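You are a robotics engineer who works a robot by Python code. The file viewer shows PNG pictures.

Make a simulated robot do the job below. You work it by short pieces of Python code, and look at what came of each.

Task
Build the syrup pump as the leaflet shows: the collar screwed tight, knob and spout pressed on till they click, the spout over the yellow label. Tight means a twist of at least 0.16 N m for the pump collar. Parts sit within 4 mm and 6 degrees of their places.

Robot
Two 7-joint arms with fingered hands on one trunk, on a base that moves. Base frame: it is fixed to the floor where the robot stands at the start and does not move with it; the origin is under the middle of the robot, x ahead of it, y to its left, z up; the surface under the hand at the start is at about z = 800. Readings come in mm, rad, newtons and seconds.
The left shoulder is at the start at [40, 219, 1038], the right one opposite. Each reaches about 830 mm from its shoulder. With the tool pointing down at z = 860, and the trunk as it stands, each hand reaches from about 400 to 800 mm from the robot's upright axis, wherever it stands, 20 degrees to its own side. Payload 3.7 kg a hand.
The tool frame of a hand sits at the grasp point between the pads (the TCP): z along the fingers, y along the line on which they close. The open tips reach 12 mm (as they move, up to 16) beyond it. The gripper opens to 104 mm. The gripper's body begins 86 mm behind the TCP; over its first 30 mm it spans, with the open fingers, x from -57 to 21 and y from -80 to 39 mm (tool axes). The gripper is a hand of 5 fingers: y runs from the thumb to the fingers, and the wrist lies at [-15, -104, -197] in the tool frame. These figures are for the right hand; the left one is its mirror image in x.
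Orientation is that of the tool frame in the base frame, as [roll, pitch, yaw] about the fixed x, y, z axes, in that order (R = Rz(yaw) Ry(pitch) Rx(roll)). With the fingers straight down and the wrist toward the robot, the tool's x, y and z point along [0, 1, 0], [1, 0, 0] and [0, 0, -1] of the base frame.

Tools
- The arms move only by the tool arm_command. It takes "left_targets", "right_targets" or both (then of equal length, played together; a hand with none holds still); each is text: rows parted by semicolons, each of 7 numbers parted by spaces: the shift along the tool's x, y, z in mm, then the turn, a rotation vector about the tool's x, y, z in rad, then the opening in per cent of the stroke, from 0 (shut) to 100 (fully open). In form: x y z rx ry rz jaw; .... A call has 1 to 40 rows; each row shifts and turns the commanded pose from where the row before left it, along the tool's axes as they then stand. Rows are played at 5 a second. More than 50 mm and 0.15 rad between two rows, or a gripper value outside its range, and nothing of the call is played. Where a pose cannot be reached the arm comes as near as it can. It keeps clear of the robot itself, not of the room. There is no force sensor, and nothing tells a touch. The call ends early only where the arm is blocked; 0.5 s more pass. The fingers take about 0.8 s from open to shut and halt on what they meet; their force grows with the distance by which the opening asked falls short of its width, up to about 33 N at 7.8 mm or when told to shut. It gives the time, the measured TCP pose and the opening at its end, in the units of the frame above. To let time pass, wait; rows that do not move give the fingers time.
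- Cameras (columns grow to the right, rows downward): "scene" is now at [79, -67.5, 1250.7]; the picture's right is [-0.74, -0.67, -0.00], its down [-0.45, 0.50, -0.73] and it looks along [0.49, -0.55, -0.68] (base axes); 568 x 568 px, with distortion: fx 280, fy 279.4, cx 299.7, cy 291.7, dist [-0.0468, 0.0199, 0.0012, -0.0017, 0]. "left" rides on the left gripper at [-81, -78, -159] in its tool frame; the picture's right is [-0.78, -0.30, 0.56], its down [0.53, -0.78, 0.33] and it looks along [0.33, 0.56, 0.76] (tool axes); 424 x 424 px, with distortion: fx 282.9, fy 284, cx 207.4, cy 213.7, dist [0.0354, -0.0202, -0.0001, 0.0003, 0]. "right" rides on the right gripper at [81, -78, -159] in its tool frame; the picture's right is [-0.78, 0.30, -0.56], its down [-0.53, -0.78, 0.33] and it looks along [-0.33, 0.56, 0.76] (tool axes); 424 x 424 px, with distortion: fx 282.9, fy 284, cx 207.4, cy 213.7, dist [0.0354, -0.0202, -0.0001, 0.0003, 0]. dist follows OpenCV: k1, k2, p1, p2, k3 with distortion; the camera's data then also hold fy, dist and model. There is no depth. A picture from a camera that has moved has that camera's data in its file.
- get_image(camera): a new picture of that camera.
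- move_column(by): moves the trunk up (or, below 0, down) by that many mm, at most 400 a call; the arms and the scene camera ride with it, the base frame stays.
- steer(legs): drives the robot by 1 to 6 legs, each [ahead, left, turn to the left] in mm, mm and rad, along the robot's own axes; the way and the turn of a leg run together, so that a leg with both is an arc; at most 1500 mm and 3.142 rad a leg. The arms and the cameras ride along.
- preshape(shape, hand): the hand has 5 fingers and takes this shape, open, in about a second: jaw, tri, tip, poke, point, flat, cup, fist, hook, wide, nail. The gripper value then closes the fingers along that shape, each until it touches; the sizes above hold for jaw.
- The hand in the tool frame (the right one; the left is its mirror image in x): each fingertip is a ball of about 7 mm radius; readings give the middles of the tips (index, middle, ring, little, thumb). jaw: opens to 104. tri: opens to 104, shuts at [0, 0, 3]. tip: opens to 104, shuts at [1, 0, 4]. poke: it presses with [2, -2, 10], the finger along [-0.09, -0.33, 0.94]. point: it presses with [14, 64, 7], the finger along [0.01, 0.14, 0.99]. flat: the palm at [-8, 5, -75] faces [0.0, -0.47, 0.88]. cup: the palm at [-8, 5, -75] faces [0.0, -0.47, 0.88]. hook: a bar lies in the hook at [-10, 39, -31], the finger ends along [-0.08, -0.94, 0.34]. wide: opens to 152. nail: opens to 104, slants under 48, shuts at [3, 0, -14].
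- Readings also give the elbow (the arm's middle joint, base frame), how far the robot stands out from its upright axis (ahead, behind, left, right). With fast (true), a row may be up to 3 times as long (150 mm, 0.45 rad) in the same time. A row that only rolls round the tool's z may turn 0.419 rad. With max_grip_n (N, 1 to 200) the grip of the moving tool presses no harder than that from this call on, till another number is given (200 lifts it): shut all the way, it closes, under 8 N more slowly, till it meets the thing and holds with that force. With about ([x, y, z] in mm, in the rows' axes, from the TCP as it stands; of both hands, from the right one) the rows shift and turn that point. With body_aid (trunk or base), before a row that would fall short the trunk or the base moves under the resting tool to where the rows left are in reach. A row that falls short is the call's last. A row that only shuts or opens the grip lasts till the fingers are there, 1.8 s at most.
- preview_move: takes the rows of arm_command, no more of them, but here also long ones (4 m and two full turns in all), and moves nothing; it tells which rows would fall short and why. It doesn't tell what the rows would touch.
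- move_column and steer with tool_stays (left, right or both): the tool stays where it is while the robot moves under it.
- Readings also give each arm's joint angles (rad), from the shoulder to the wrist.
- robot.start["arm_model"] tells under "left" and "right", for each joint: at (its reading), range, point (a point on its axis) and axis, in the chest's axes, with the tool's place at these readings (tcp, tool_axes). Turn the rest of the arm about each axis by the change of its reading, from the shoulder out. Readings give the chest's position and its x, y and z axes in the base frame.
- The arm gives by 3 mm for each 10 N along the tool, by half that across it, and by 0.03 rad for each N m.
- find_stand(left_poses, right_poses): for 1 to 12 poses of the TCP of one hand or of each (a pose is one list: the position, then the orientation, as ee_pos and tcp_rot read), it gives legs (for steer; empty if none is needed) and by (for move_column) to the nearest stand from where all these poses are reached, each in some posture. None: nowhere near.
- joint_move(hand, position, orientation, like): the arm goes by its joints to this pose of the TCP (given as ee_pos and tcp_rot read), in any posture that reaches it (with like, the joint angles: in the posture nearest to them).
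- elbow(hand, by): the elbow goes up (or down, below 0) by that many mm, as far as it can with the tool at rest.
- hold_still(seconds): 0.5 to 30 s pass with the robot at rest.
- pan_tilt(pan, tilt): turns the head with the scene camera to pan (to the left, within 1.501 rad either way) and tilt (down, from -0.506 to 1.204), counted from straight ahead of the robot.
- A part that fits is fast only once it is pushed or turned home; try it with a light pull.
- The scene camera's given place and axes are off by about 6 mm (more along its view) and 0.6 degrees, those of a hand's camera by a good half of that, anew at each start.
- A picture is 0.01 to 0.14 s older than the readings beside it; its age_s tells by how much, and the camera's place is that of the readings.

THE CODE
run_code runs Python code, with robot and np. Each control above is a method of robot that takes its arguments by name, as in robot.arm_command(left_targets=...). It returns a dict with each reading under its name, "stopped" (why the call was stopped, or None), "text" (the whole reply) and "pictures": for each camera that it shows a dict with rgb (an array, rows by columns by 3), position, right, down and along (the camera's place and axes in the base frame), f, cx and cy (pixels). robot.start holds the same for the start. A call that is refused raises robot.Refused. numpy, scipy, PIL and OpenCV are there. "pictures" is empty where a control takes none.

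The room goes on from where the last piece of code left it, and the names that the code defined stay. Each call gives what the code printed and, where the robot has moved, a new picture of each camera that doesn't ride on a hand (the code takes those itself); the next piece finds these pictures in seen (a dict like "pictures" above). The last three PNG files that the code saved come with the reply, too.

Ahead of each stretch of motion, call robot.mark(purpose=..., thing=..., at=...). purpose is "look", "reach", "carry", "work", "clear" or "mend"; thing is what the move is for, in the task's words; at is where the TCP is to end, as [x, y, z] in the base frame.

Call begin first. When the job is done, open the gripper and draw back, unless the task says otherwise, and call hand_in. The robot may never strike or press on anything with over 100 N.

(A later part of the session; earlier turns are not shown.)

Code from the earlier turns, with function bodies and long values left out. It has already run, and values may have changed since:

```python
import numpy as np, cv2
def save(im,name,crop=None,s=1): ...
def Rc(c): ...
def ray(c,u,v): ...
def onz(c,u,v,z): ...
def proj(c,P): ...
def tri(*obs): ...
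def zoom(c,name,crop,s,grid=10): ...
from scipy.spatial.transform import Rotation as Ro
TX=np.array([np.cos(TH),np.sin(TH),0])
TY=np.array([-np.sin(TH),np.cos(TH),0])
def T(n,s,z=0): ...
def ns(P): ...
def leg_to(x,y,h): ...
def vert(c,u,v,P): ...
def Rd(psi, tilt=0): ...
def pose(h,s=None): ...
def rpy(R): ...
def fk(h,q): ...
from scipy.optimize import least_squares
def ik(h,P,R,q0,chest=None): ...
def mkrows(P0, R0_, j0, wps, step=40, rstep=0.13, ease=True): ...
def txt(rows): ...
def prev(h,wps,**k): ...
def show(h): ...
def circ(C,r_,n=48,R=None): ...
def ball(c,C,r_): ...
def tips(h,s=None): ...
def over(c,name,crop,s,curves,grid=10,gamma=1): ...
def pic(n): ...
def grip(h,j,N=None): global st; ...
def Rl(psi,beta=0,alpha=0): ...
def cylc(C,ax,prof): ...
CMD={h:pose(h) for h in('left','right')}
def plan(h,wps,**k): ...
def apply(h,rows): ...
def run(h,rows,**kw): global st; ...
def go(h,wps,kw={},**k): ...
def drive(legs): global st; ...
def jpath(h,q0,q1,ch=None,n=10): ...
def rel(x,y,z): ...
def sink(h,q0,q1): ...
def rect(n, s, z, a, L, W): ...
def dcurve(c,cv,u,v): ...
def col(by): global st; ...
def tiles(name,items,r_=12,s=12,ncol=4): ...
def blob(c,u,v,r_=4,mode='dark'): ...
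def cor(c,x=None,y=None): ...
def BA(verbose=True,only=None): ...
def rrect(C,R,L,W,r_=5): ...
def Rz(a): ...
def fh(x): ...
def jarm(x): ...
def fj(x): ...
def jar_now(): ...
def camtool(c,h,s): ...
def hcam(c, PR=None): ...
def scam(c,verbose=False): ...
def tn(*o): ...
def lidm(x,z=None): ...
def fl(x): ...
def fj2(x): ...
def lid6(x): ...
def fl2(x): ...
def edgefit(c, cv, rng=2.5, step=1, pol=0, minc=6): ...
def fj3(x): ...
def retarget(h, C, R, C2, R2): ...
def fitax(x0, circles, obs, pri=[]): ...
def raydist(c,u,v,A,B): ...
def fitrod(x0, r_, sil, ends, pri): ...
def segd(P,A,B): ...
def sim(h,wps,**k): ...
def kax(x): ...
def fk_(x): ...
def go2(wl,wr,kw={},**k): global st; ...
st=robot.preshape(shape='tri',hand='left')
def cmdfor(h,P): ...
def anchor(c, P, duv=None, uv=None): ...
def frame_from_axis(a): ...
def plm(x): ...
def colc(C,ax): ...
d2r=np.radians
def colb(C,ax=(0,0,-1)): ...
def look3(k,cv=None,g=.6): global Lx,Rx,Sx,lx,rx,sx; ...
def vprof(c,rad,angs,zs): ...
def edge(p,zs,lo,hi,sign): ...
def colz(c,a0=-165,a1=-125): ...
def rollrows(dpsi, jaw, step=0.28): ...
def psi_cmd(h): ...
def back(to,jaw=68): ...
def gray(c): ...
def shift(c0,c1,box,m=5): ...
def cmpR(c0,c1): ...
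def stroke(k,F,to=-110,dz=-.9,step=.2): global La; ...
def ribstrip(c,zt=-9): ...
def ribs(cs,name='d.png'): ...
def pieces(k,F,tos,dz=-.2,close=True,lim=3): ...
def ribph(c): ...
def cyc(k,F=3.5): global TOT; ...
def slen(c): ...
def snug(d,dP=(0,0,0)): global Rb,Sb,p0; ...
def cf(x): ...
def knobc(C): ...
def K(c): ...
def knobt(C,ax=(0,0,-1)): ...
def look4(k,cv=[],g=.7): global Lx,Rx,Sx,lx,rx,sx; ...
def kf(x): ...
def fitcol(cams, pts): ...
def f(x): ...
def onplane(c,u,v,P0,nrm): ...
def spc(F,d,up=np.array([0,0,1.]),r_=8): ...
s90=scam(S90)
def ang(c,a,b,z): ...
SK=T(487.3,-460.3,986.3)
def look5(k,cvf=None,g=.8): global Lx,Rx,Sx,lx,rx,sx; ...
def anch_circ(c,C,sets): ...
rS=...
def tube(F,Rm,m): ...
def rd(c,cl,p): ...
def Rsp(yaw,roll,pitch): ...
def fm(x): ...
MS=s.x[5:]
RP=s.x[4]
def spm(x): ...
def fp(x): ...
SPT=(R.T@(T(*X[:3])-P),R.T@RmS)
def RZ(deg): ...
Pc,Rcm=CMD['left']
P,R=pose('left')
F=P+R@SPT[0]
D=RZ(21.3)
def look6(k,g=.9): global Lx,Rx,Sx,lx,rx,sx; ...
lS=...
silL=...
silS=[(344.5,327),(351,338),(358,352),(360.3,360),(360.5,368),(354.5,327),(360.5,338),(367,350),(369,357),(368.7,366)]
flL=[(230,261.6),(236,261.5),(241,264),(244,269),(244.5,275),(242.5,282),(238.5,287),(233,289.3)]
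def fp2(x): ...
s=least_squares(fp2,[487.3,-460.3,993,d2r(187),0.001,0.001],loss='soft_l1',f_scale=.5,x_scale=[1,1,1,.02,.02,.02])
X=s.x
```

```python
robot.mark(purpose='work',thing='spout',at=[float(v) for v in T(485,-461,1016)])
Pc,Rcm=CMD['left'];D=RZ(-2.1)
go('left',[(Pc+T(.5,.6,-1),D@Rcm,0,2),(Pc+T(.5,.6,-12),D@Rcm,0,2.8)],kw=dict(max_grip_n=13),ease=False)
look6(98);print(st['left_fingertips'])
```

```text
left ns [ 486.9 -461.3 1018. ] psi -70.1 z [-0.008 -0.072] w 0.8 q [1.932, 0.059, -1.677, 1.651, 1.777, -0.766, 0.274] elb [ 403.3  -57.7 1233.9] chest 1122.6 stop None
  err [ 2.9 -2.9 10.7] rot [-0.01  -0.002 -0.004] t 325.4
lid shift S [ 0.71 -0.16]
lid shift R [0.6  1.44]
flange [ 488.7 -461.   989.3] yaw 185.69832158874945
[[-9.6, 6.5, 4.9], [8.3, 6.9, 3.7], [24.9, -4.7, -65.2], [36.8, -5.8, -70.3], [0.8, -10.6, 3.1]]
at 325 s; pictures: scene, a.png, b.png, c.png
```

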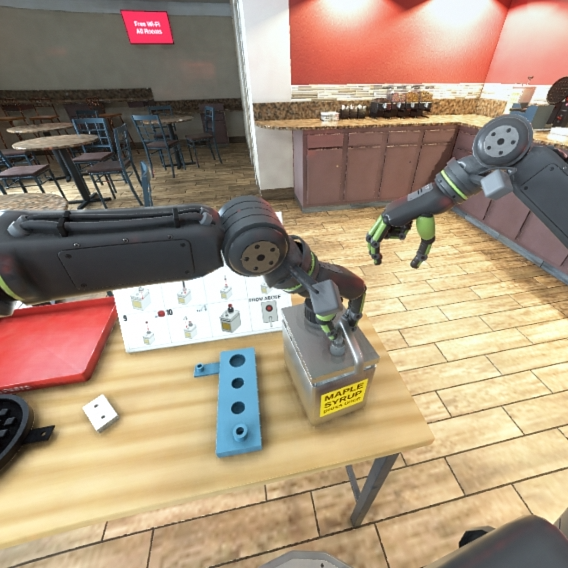

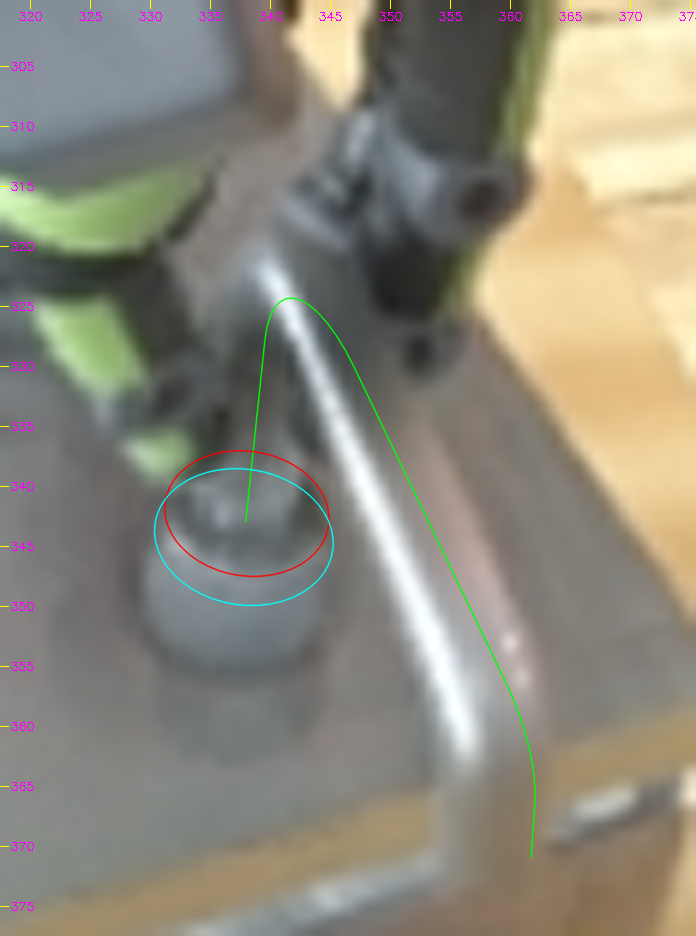

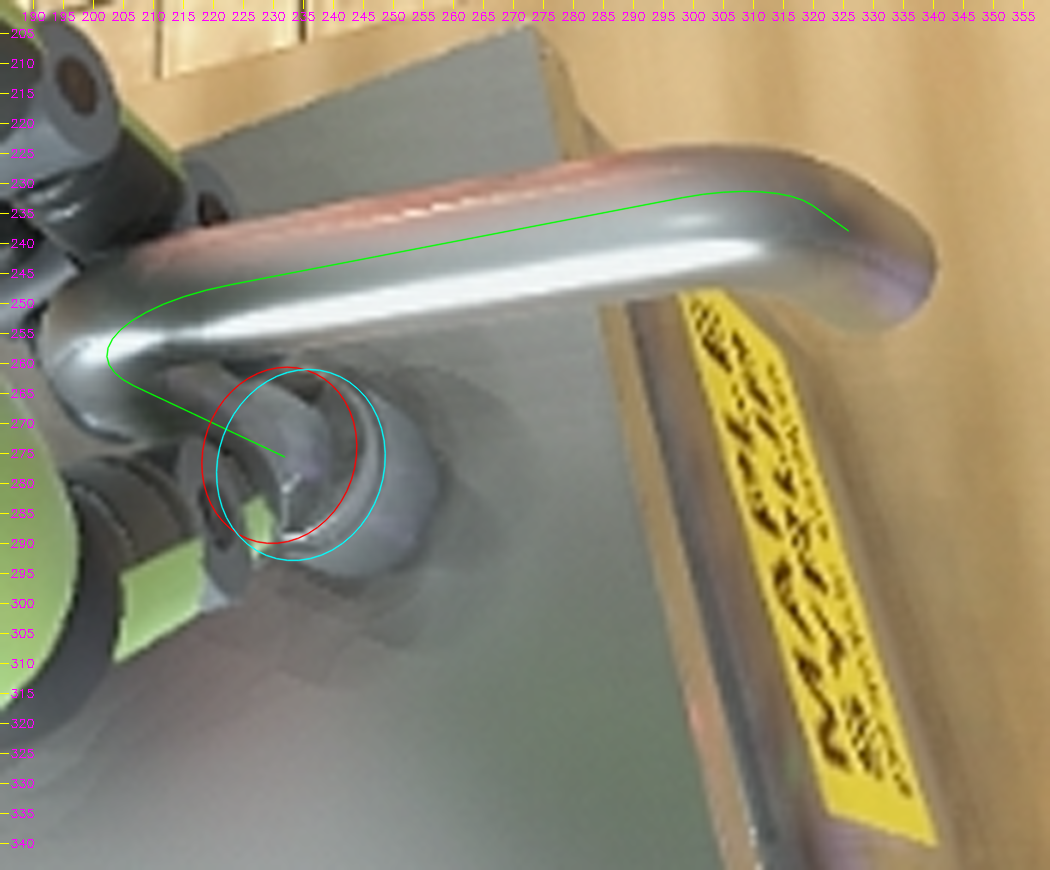

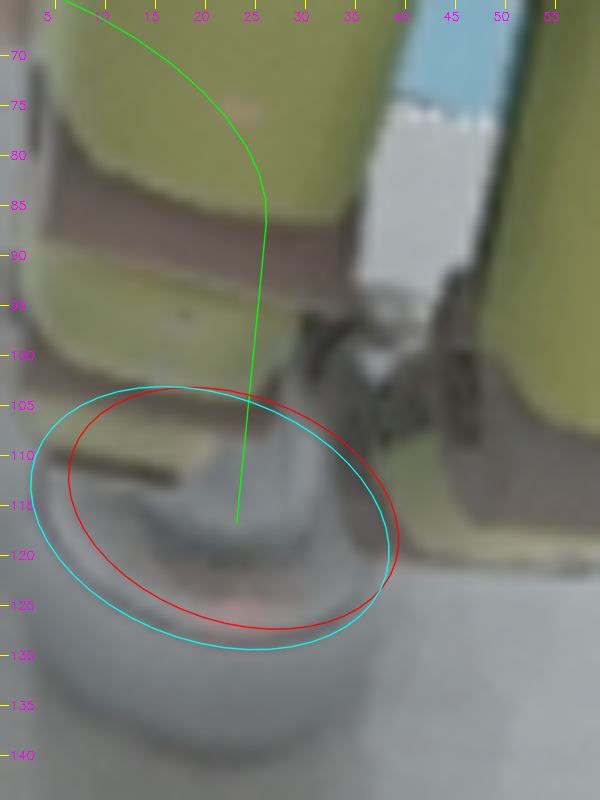

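```python
lS=anchor(hcam(L98),SK,duv=(-3.0,-2.6))
silL=[(215,238.7),(240,233.7),(270,228),(300,223.7),(311,223.8),(322,227),(334,234),(240,257.3),(270,251.6),(295,247.7),(308,247.5),(316,250),(195,247.5),(191.7,256),(194,266),(200,272.3)]
silS=[(342.7,331),(347,341),(352,353),(354,362),(353.7,369),(351.5,329),(356.5,339),(361.5,350),(363,358),(362.5,367)]
flL=[(230,262),(236,262),(241,264.5),(244.3,269.5),(245,275),(243,282),(238.5,287.3),(233,289.5)]
s=least_squares(fp2,[487.3,-460.3,990,d2r(184),0.001,0.001],loss='soft_l1',f_scale=.5,x_scale=[1,1,1,.02,.02,.02]);X=s.x;print(X[:3].round(1),np.degrees(X[3:6]).round(1),s.fun.std().round(2))
print('lid right edge',ang(lS,(273,203.3),(215,224.3),970.5),'front edge',ang(lS,(273,203.3),(305.5,344),970.5)-90)
cl,cs_=spm(np.r_[X,11.2,17.6,7]);cv=[cl,cs_[0],circ(SK,12.2)]
over(sx,'a.png',(318,300,376,378),12,cv,5,.9);over(lS,'b.png',(185,200,360,345),6,cv,5,.9)
```

```text
[ 487.4 -460.2  990.1] [182.4  -0.8  -2.4] 0.73
lid right edge 6.0 front edge 6.299999999999997
at 325 s; pictures: a.png, b.png
```

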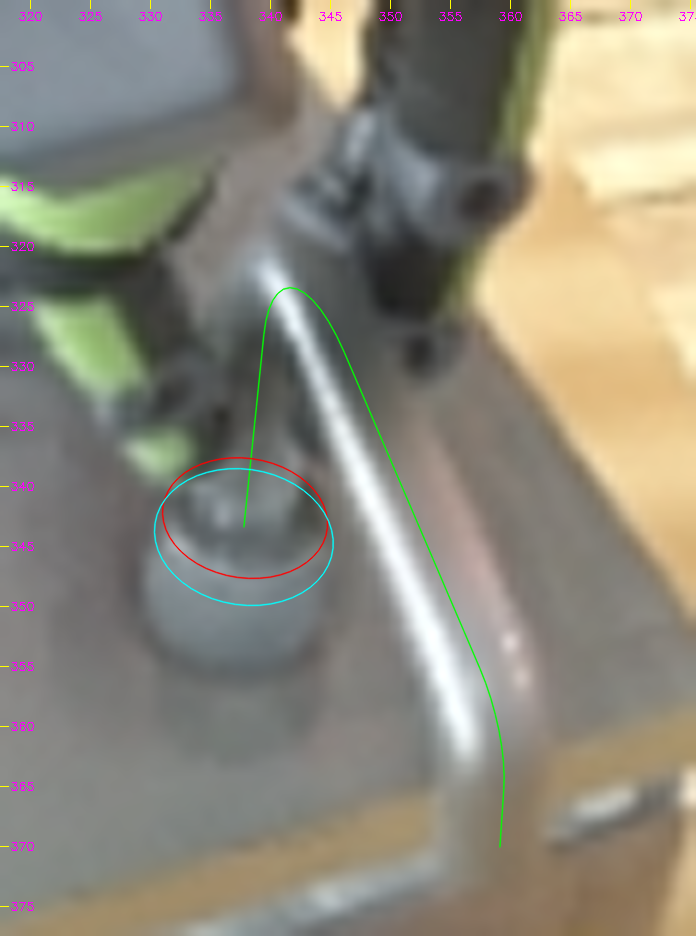

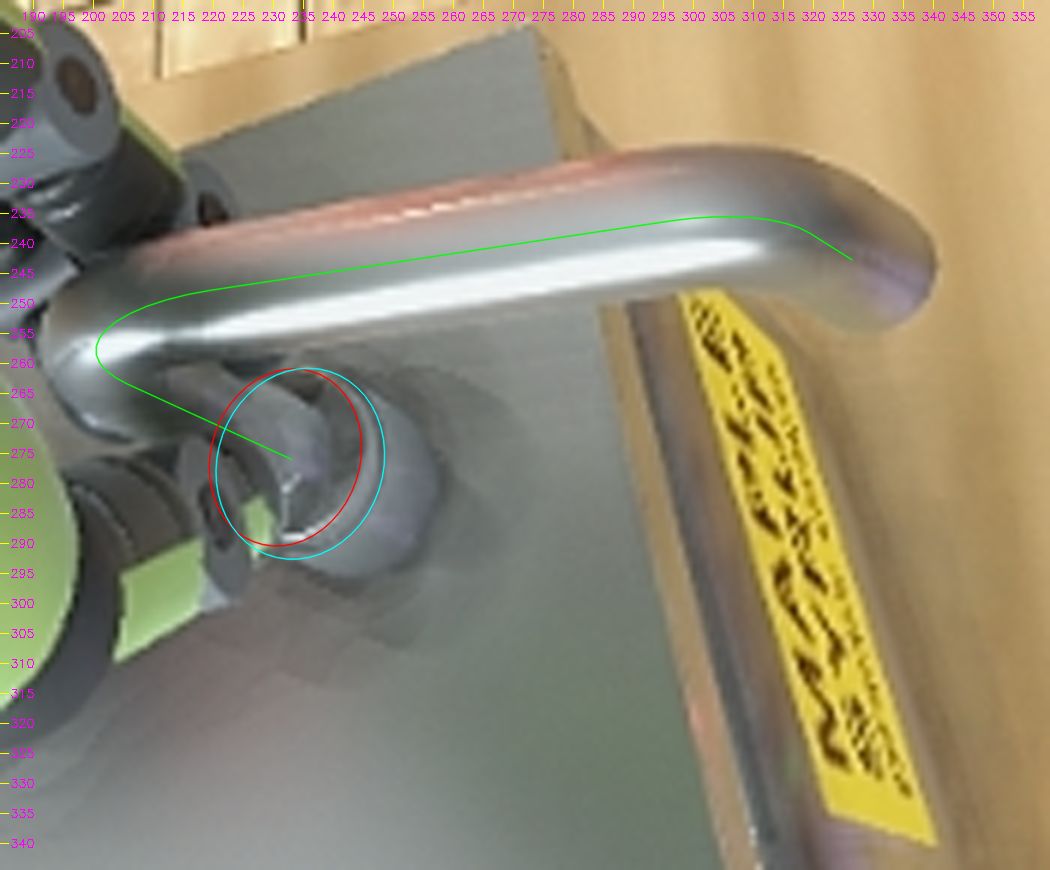

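```python
Pc,Rcm=CMD['left']
go('left',[(Pc+T(0,0,6.5),Rcm,0,3.5),(Pc+T(0,0,6.5),RZ(4.5)@Rcm,0)],rstep=.04,ease=False)
look6(99);print(st['left_fingertips'])
```

```text
left ns [ 486.1 -461.2 1019.3] psi -65.9 z [-0.006 -0.066] w 0.0 q [1.969, 0.056, -1.7, 1.677, 1.726, -0.754, 0.407] elb [ 399.2  -58.8 1243.6] chest 1123.1 stop None
  err [ 2.1 -2.8  5.5] rot [-0.003 -0.002  0.002] t 326.6
lid shift S [ 0.5  -0.33]
lid shift R [0.42 0.87]
flange [ 487.8 -460.6  990.6] yaw 189.8668762559444
[[-9.6, 6.5, 4.9], [7.7, 8.1, 3.9], [24.9, -4.7, -65.2], [36.8, -5.8, -70.3], [0.8, -10.6, 3.1]]
at 327 s; pictures: scene, a.png, b.png, c.png
```

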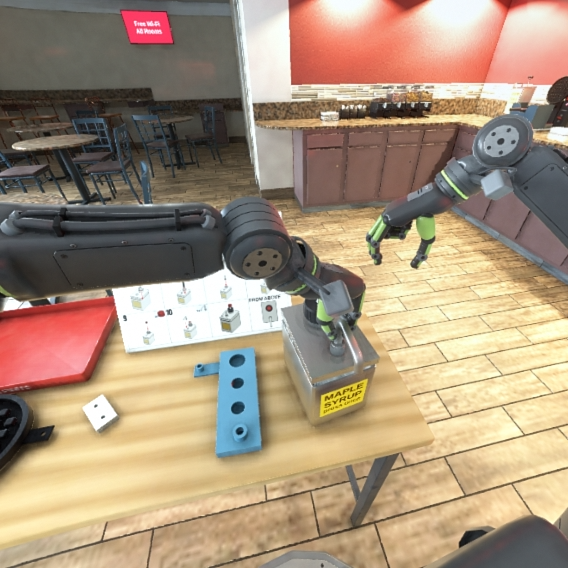

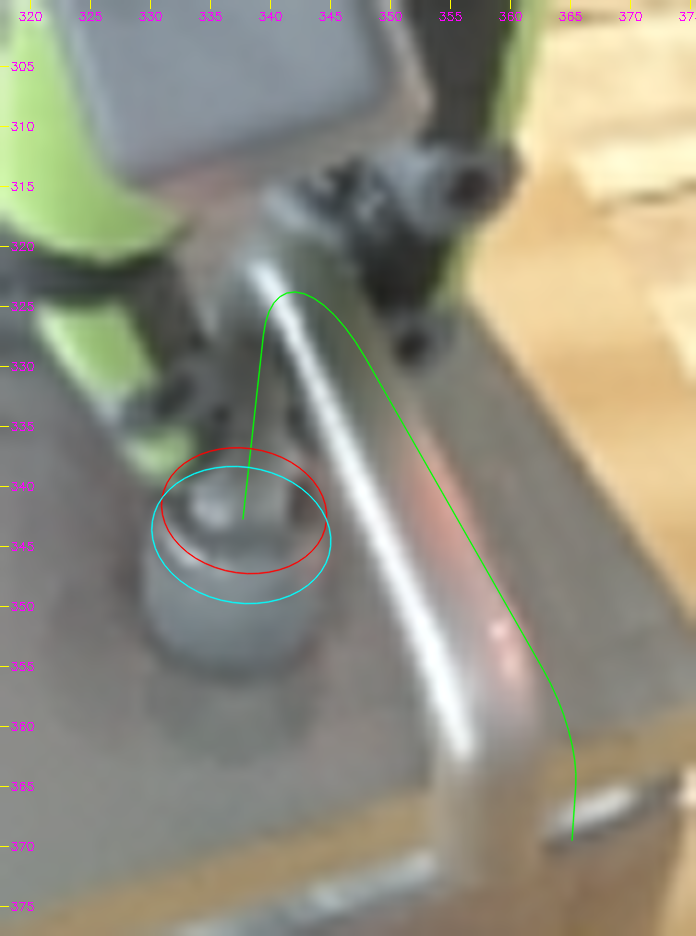

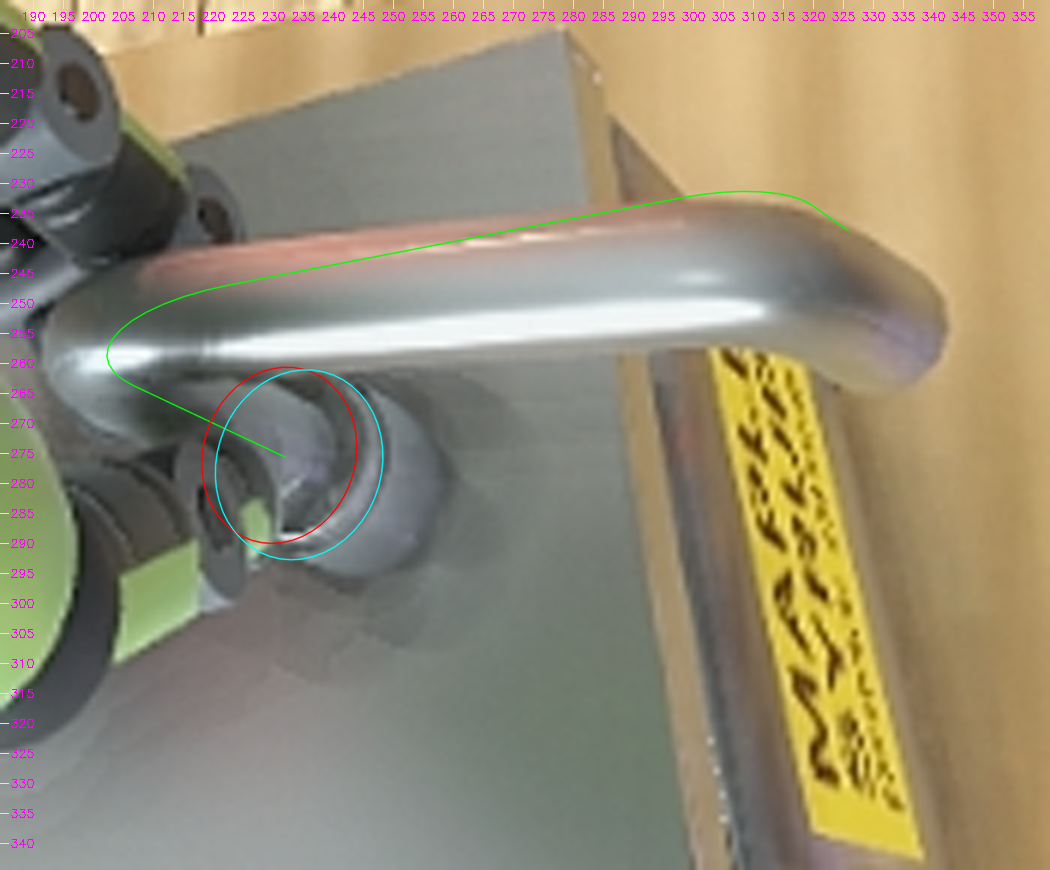

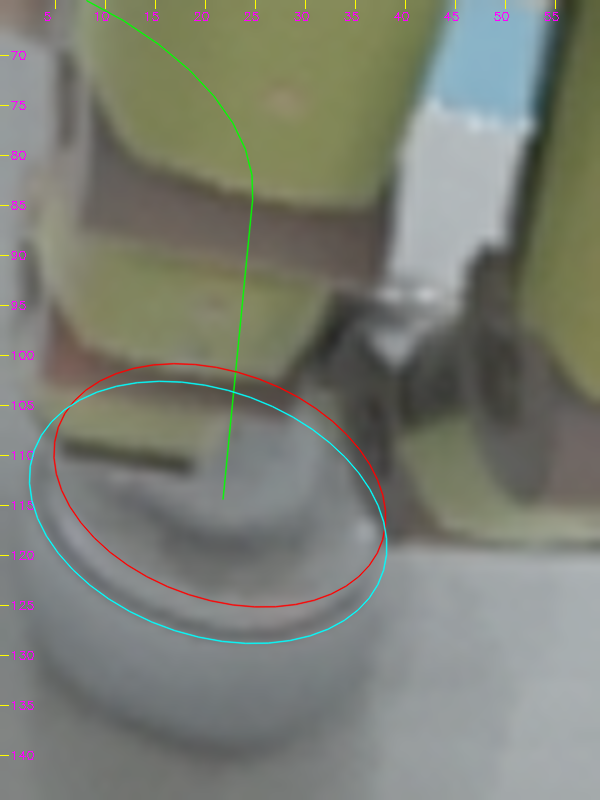

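```python
Pc,Rcm=CMD['left']
go('left',[(Pc+T(0,0,8.5),Rcm,0,2.2)],kw=dict(max_grip_n=2.5),ease=False)
look6(100);print(st['left_fingertips'])
print('collar',shift(R99,Rx,(88,120,125,160))[0],'leaflet',shift(R99,Rx,(172,150,205,175))[0],'lid edge',shift(R99,Rx,(10,185,60,205))[0])
```

```text
left ns [ 486.6 -460.6 1024.2] psi -65.9 z [-0.006 -0.061] w 1.2 q [1.977, 0.058, -1.688, 1.677, 1.738, -0.77, 0.403] elb [ 396.4  -58.7 1246.2] chest 1122.3 stop None
  err [ 2.6 -2.2  1.9] rot [ 0.001 -0.     0.002] t 327.9
lid shift S [ 0.69 -1.02]
lid shift R [-0.7  -0.99]
flange [ 488.3 -459.8  995.5] yaw 189.85909056167657
[[-9.8, 5.8, 4.6], [9.3, 8.3, 4.9], [25.0, -5.4, -61.8], [37.7, -7.1, -67.8], [-1.6, -11.9, 3.1]]
collar [ 0.37 -0.63] leaflet [-0.22 -0.13] lid edge [-5.37 -0.26]
at 328 s; pictures: scene, a.png, b.png, c.png
```

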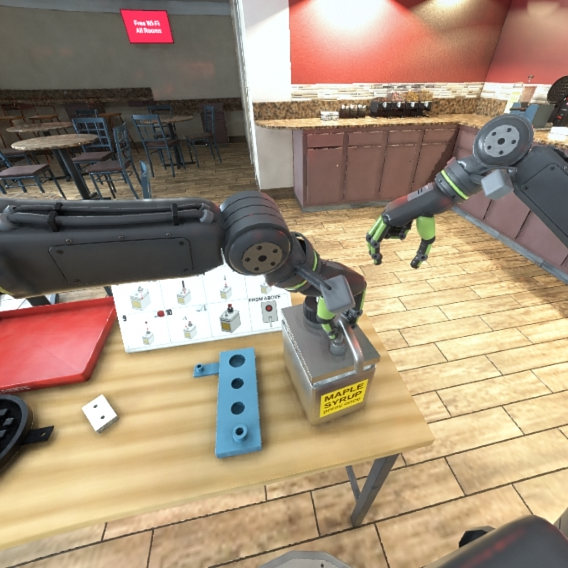

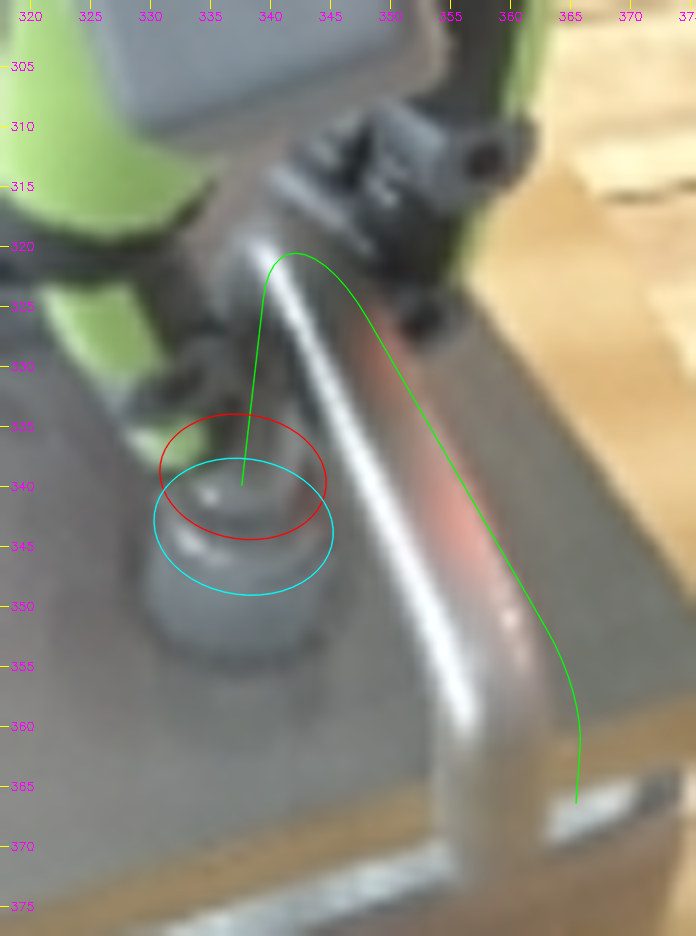

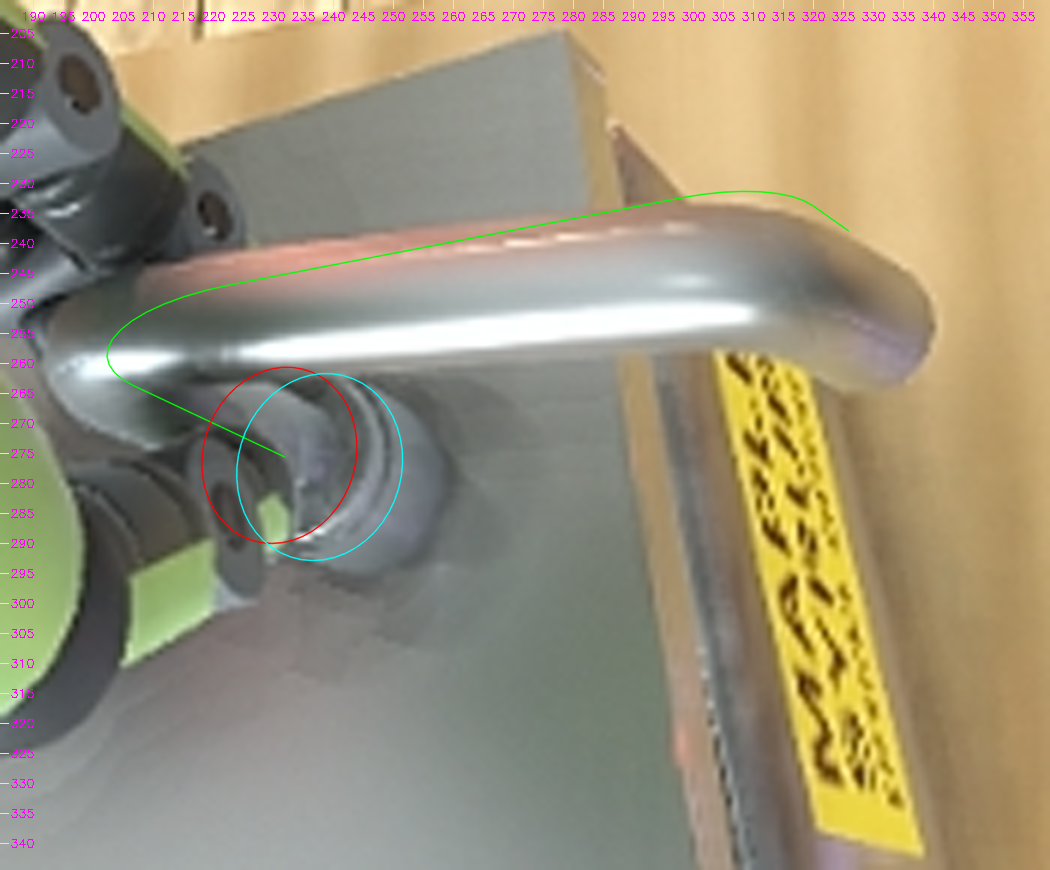

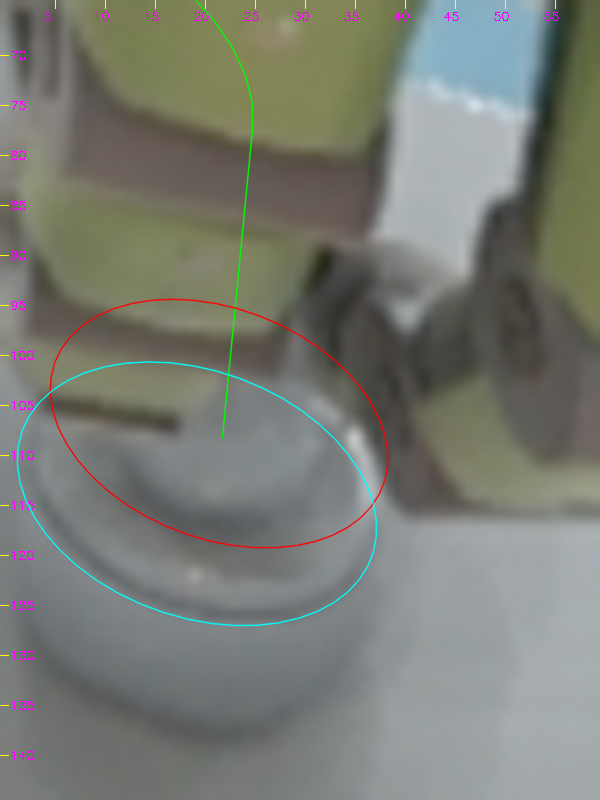

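```python
Pc,Rcm=CMD['left']
go('left',[(Pc+T(0,0,-5.5),Rcm,0,2)],ease=False)
go('left',[(Pc+T(0,0,-5.5),RZ(8)@Rcm,0)],kw=dict(max_grip_n=13),rstep=.04,ease=False)
look6(101);print(st['left_fingertips'])
print('collar',shift(R99,Rx,(88,120,125,160))[0],'leaflet',shift(R99,Rx,(172,150,205,175))[0])
print('tip S',shift(S99,Sx,(351,354,366,372))[0],'label',shift(S99,Sx,(318,378,370,420))[0],'lid corner',shift(S99,Sx,(368,345,384,366))[0])
```

```text
left ns [ 485.2 -460.5 1020.6] psi -65.9 z [-0.005 -0.064] w 2.9 q [1.984, 0.054, -1.71, 1.681, 1.742, -0.744, 0.407] elb [ 394.8  -60.3 1249.4] chest 1122.6 stop None
  err [ 1.2 -2.1  3.8] rot [-0.002 -0.001  0.002] t 328.8
left ns [ 485.3 -459.9 1020.3] psi -57.6 z [ 0.008 -0.061] w 1.3 q [2.056, 0.035, -1.759, 1.724, 1.635, -0.731, 0.672] elb [ 387.4  -67.3 1267.2] chest 1122.5 stop None
  err [ 1.3 -1.5  3.5] rot [-0.001  0.004 -0.003] t 329.9
lid shift S [ 0.28 -0.38]
lid shift R [-0.18  0.81]
flange [ 487.  -458.9  991.6] yaw 198.17048363996923
[[-9.0, 5.1, 4.0], [9.5, 7.7, 4.4], [24.8, -3.9, -64.9], [37.0, -5.6, -69.7], [-0.3, -10.9, 3.1]]
collar [-0.12 -0.11] leaflet [-0.02 -0.1 ]
tip S [-0.26  0.1 ] label [-0.2   0.12] lid corner [-0.25 -0.  ]
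at 330 s; pictures: scene, a.png, b.png, c.png
```

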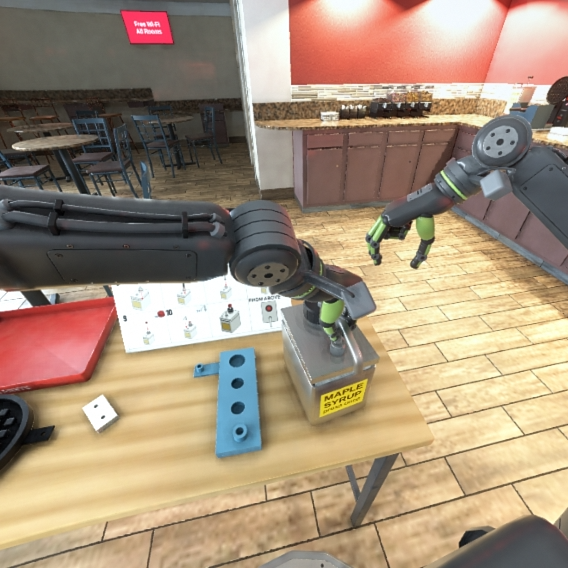

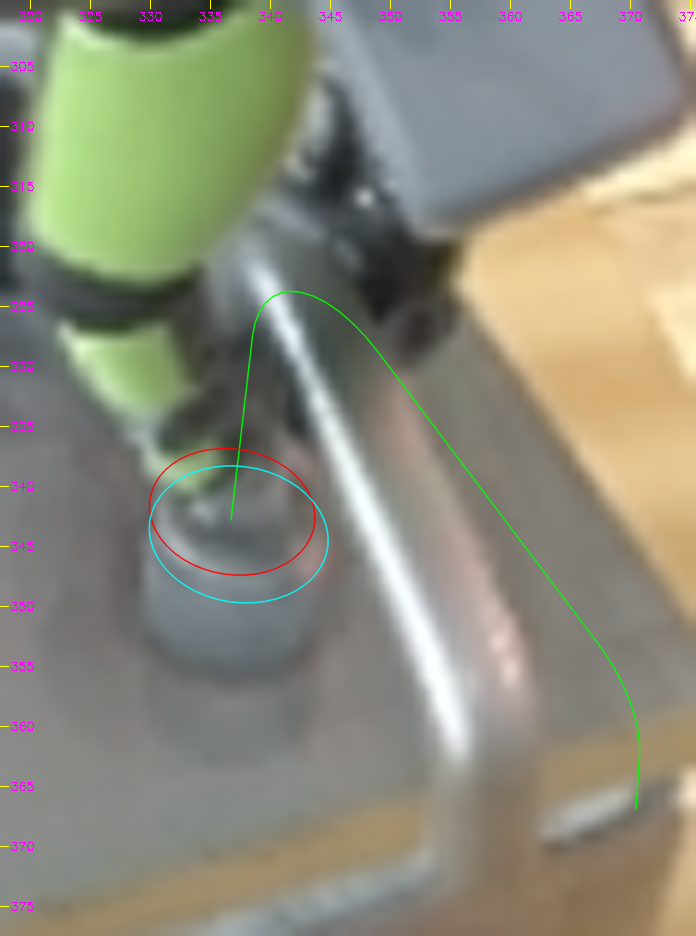

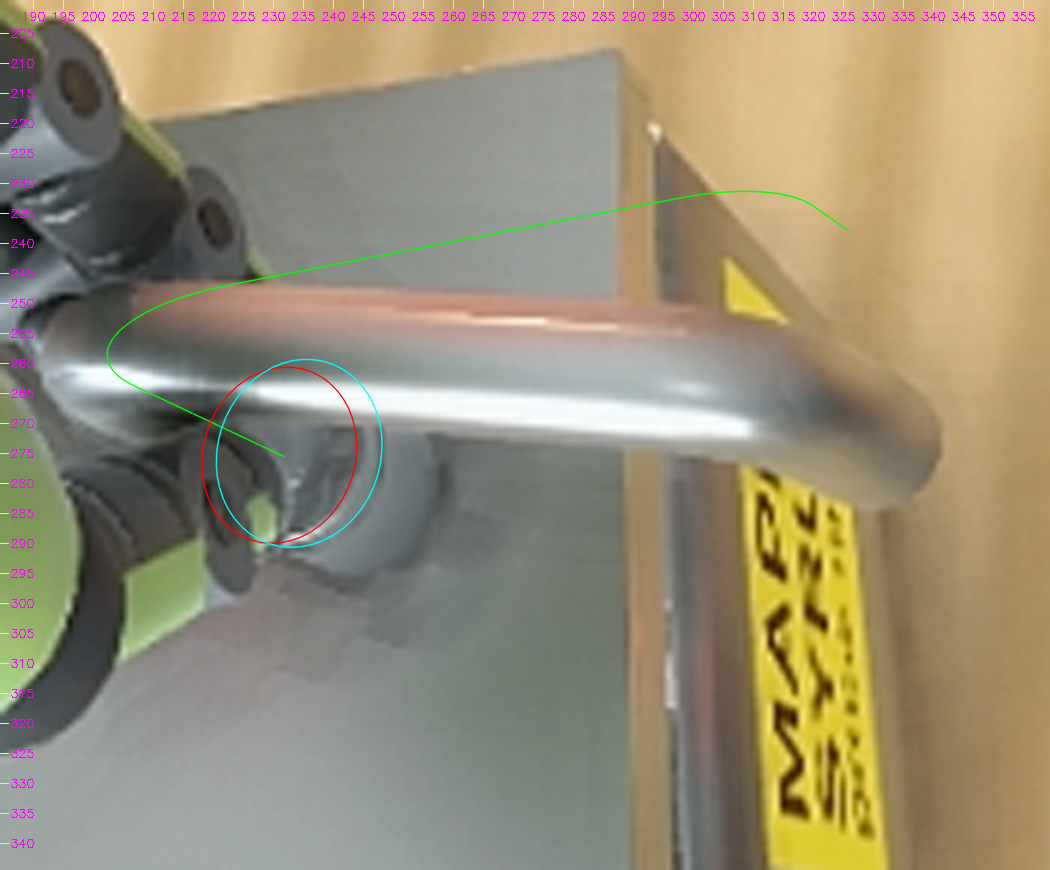

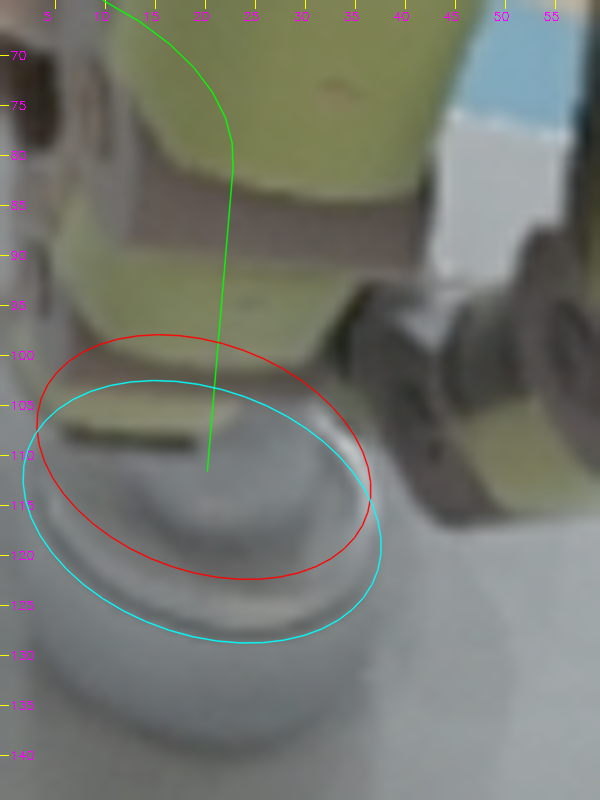

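```python
zoom(L101,'a.png',(180,190,360,400),5,10);zoom(L99,'b.png',(180,190,360,400),5,10);zoom(S101,'c.png',(300,310,390,430),9,10)
print(ns(hcam(L101)['position']))
```

```text
[ 375.  -427.3 1182.1]
at 330 s; pictures: a.png, b.png, c.png
```

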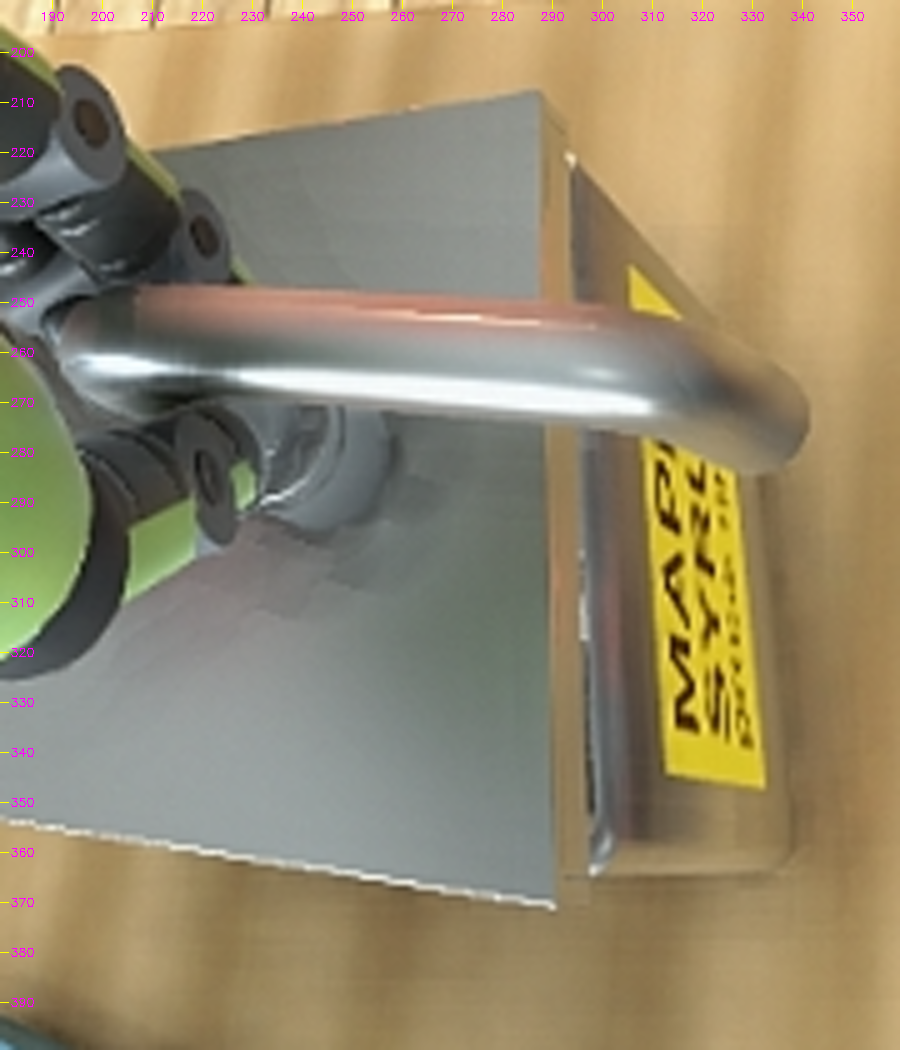

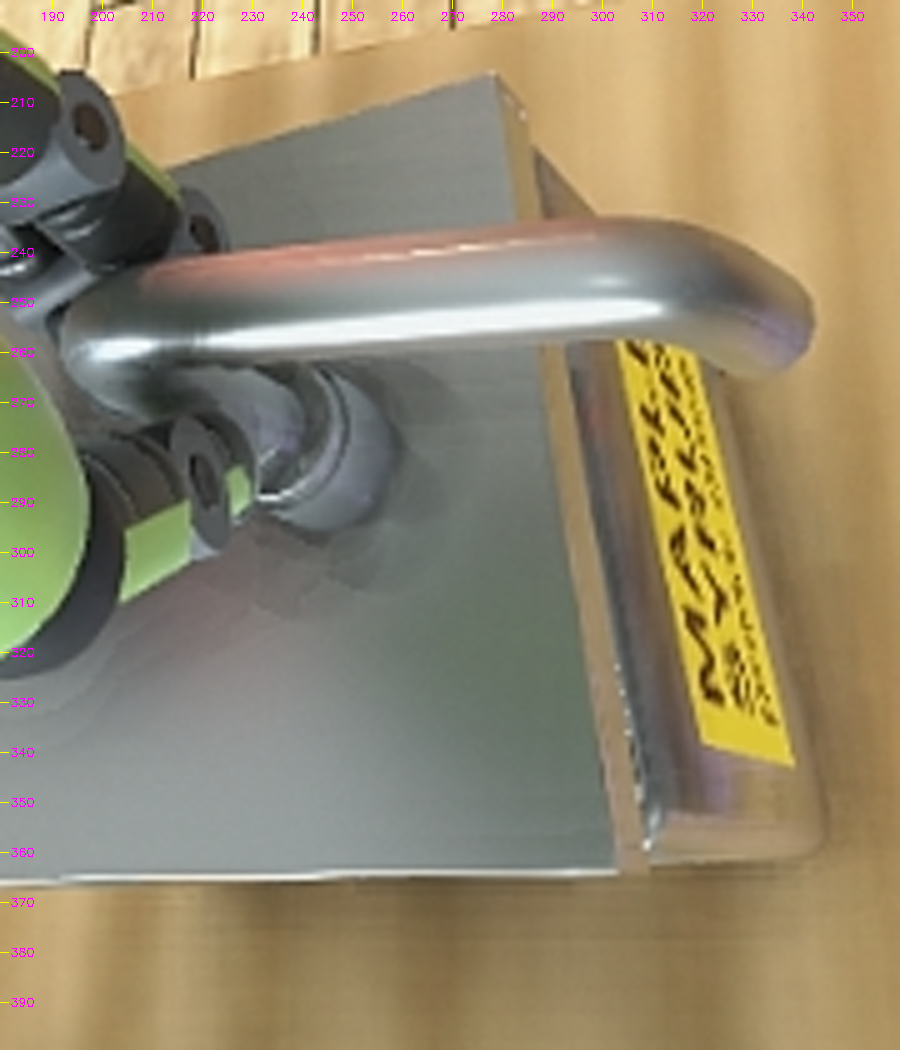

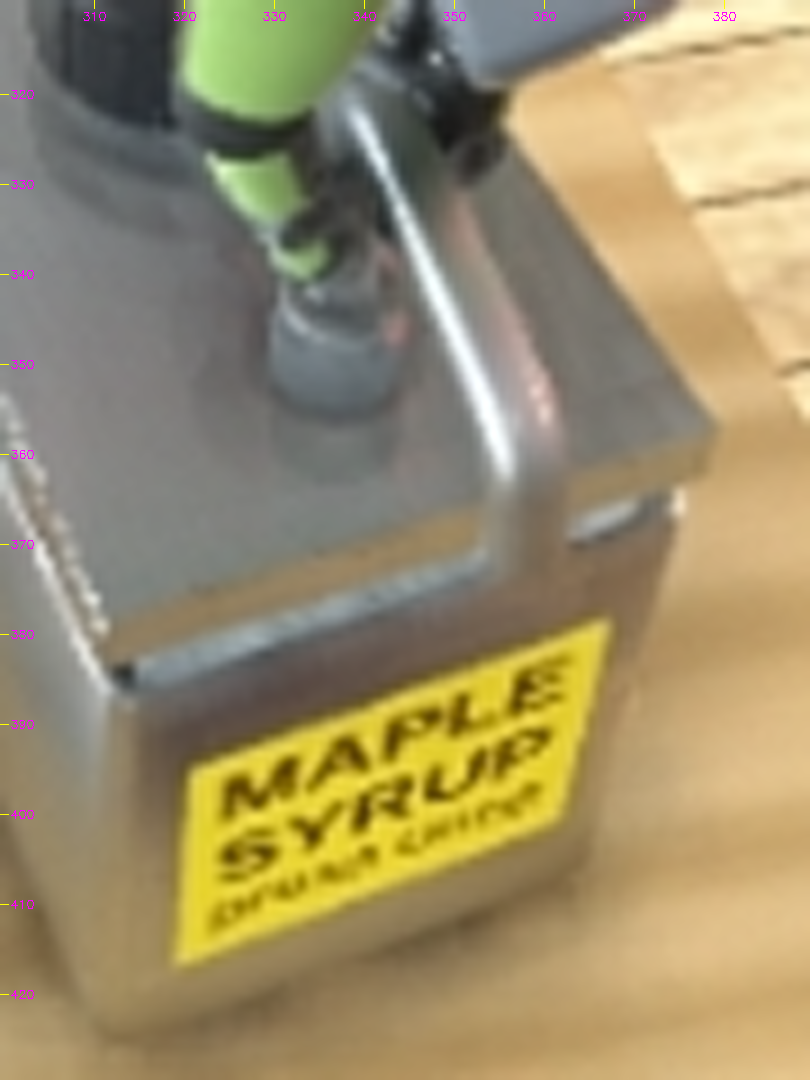

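```python
cA0=hcam(L101);cB0=hcam(L99);cS0=scam(S101)
def adj(c,x):
    d=dict(c);M=Rc(c).T@Ro.from_rotvec(x[3:]/1000).as_matrix();d.update(position=c['position']+x[:3],right=M[:,0],down=M[:,1],along=M[:,2]);return d
obsL={'A':dict(FR=(287.5,207.7),FL=(290.3,370.2),er=[(212,219.7),(250,213.5)],el=[(182,353),(235,361.5)],labTR=(305.3,242.5),labTL=(313,344),labBL=(332.5,347.2),
   sil=[(215,246.3),(240,247),(270,248.7),(300,250.5),(310,252),(320,255.5),(332,261.5),(240,270.3),(270,272.3),(295,274.7),(308,276.5),(322,281.3),(195,250),(191.3,258),(196,268),(205,273)],sock=[(257,276),(257.5,283),(254,290.5),(248,295),(241,295.3)]),
 'B':dict(FR=(278,204.3),FL=(303,363.3),er=[(214,222.7),(245,213.7)],el=[(182,365.3),(240,364.3)],labTL=(320,338),labBL=(338.5,342.8),
   sil=[(215,241),(240,238.7),(270,235.3),(300,232.8),(310,233.3),(320,236),(333,242.7),(240,261.3),(270,258.7),(295,257.3),(308,257.3),(318,259.7),(195,249),(191.7,258),(194.5,268),(201,273)],sock=[(256.5,271),(258.3,278),(257,287),(251,293.5),(243,295.7)]),
 'S':dict(FR=(379.3,356.7),FL=(311.5,378.6),er=[(357,324.5)],el=[],labTR=(367.3,378),labTL=(320.7,395),labBL=(319,417),
   sil=[(342.3,331),(346.8,341),(351.7,353),(353.7,362),(353.5,369),(351,330),(356,340),(361,350),(362.7,358),(362.2,367)],sock=[(329.6,350),(331,353.5),(336,356),(341,354.7),(343.7,351)])}
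def unpack(x): return dict(zip('ABS',[adj(cA0,x[0:6]),adj(cB0,x[6:12]),adj(cS0,x[12:18])])),x[18:]
def res(x,full=False):
    cams,p=unpack(x);n0,s0,yl,W,sn_,ss_,ys,ro,pi_,ln,ls,yh,lw,zt,zb=p[:15];m=MS+p[15:22]*[1,1,.02,1,1,.05,1];rp=p[22]
    a=np.array([np.cos(yl),np.sin(yl)]);b=np.array([-a[1],a[0]]);C=np.array([n0,s0])
    FR=T(*(C-b*W/2),970.5);FL=T(*(C+b*W/2),970.5);ER=np.array([FR+(T(*a,0)-T(0,0,0))*t for t in np.linspace(0,169,30)]);EL=ER+(FL-FR)
    bh=np.array([-np.sin(yh),np.cos(yh)]);Lc=np.array([ln,ls]);pts=dict(FR=FR,FL=FL,labTR=T(*(Lc-bh*lw/2),zt),labTL=T(*(Lc+bh*lw/2),zt),labBL=T(*(Lc+bh*lw/2),zb))
    cl=tube(T(sn_,ss_,989.5),Rsp(ys,ro,pi_),m);out=[]
    for k,c in cams.items():
        o=obsL[k]
        for n,Pw in pts.items():
            if n in o: out+=list((proj(c,Pw)[0]-o[n])/.5)
        out+=[dcurve(c,ER,*q)/.5 for q in o['er']]+[dcurve(c,EL,*q)/.5 for q in o['el']]+[(rd(c,cl,q)-rp)/.4 for q in o['sil']]+[dcurve(c,circ(T(sn_,ss_,970.5),12.2),*q)/.8 for q in o['sock']]
    out+=list(x[:18]/np.array([1,1,1,6,6,6]*2+[1.5,1.5,1.5,3,3,3]))+[ro/.02,pi_/.02,(W-119)/1.5,(np.array([sn_,ss_])-C)@b/.5]+list(p[15:22]/1.5)
    return np.array(out)
x0=np.r_[np.zeros(18)+.01,451,-464,d2r(6),119,487.3,-460.3,d2r(182.5),.001,.001,450,-467,d2r(7.8),88,915,850,np.zeros(7)+.01,6.5]
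s=least_squares(res,x0,loss='soft_l1',x_scale='jac');p=s.x[18:];cov=np.linalg.inv(s.jac.T@s.jac)
print('lid front mid',p[:2].round(1),'yaw',np.degrees(p[2]).round(2),'W',p[3].round(1),'socket',p[4:6].round(1),'spout',np.degrees(p[6:9]).round(2),'label',p[9:11].round(1),np.degrees(p[11]).round(2),p[12:15].round(1),'rp',p[22].round(2),'std',s.fun.std().round(2))
for nm,i,j in (('spout-lid',24,20),('spout-housing',24,29),('lid-housing',20,29)):
    print(nm,(np.degrees(s.x[i]-s.x[j])+90)%180-90,'+-',np.degrees(np.sqrt(cov[i,i]+cov[j,j]-2*cov[i,j])))
bh=np.array([-np.sin(p[11]),np.cos(p[11])]);print('lid front offset from the label centre (left +)',(p[:2]-p[9:11])@bh, 'tip offset',(p[4:6]+77*np.array([np.cos(p[6]),np.sin(p[6])])-p[9:11])@bh)
```

```text
lid front mid [ 451.2 -464.8] yaw 6.4 W 119.5 socket [ 488.1 -460.5] spout [181.24  -0.01  -2.82] label [ 453.4 -468.3] 8.13 [ 90.4 910.5 835.3] rp 6.15 std 0.61
spout-lid -5.161065104982185 +- 0.5737072640984473
spout-housing -6.88706260418121 +- 0.6510551950482645
lid-housing -1.7259974991990532 +- 0.37998102148597274
lid front offset from the label centre (left +) 3.7777693577831992 tip offset 12.00868387540393
at 330 s; pictures: none, as the robot has not moved
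```

```python
robot.mark(purpose='mend',thing='spout',at=[float(v) for v in T(440,-461.5,1039)])
SK2=T(488,-460.5,989.5)
off=ns(pose('left')[0])-ns(CMD['left'][0]);print(off)
Pc,Rcm=CMD['left'];tgt=T(440-1.8,-461.3+2.3,1039.5-2.5)
rows=[[0,0,0,0,0,0,42]]+mkrows(Pc,Rcm,42,[(Pc+T(-8,0,9),Rd(d2r(-76)),42,10),(tgt,Rd(d2r(-88.5)),36,16)],rstep=.12)
run('left',rows)
L102=pic('left');S102=pic('scene');l102=anchor(hcam(L102),SK,duv=(-2.5,-1.5));s102=scam(S102)
m2=MS+p[15:22]*[1,1,.02,1,1,.05,1];cl=tube(SK2,Rsp(p[6],p[7],p[8]),m2)
over(l102,'a.png',(130,170,350,390),4,[cl,circ(SK,12.2)],10,.9);over(s102,'b.png',(300,290,400,400),9,[cl,circ(SK,12.2)],10,.9)
P,R=pose('left');print(((cl-P)@R)[20:36].round(1),st['left_fingertips'])
```

```text
[ 1.3 -1.5  3.5]
left ns [ 439.6 -461.8 1039.6] psi -88.3 z [-0.002  0.002] w 37.2 q [1.906, 0.037, -1.546, 1.649, 1.948, -0.935, -0.072] elb [ 403.   -62.4 1229.9] chest 1123.9 stop None
  err [ 1.4 -2.8  2.6] rot [ 0.002 -0.002 -0.003] t 333.0
[[ 38.2   0.   -4.3]
 [ 35.7  -0.   -5.1]
 [ 33.1  -0.   -5.7]
 [ 30.5  -0.1  -5.9]
 [ 27.8  -0.1  -5.7]
 [ 23.1  -0.1  -5.1]
 [ 18.4  -0.1  -4.4]
 [ 13.7  -0.2  -3.8]
 [  9.1  -0.2  -3.2]
 [  4.4  -0.2  -2.5]
 [ -0.3  -0.3  -1.9]
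 [ -5.   -0.3  -1.3]
 [ -9.7  -0.3  -0.6]
 [-14.4  -0.4  -0. ]
 [-16.3  -0.4   0.4]
 [-18.1  -0.4   1.1]] [[-9.8, 26.6, 4.0], [8.4, 25.8, 3.0], [24.6, -7.0, -55.9], [35.8, -8.3, -61.4], [0.3, -27.3, 3.6]]
at 333 s; pictures: scene, a.png, b.png
```

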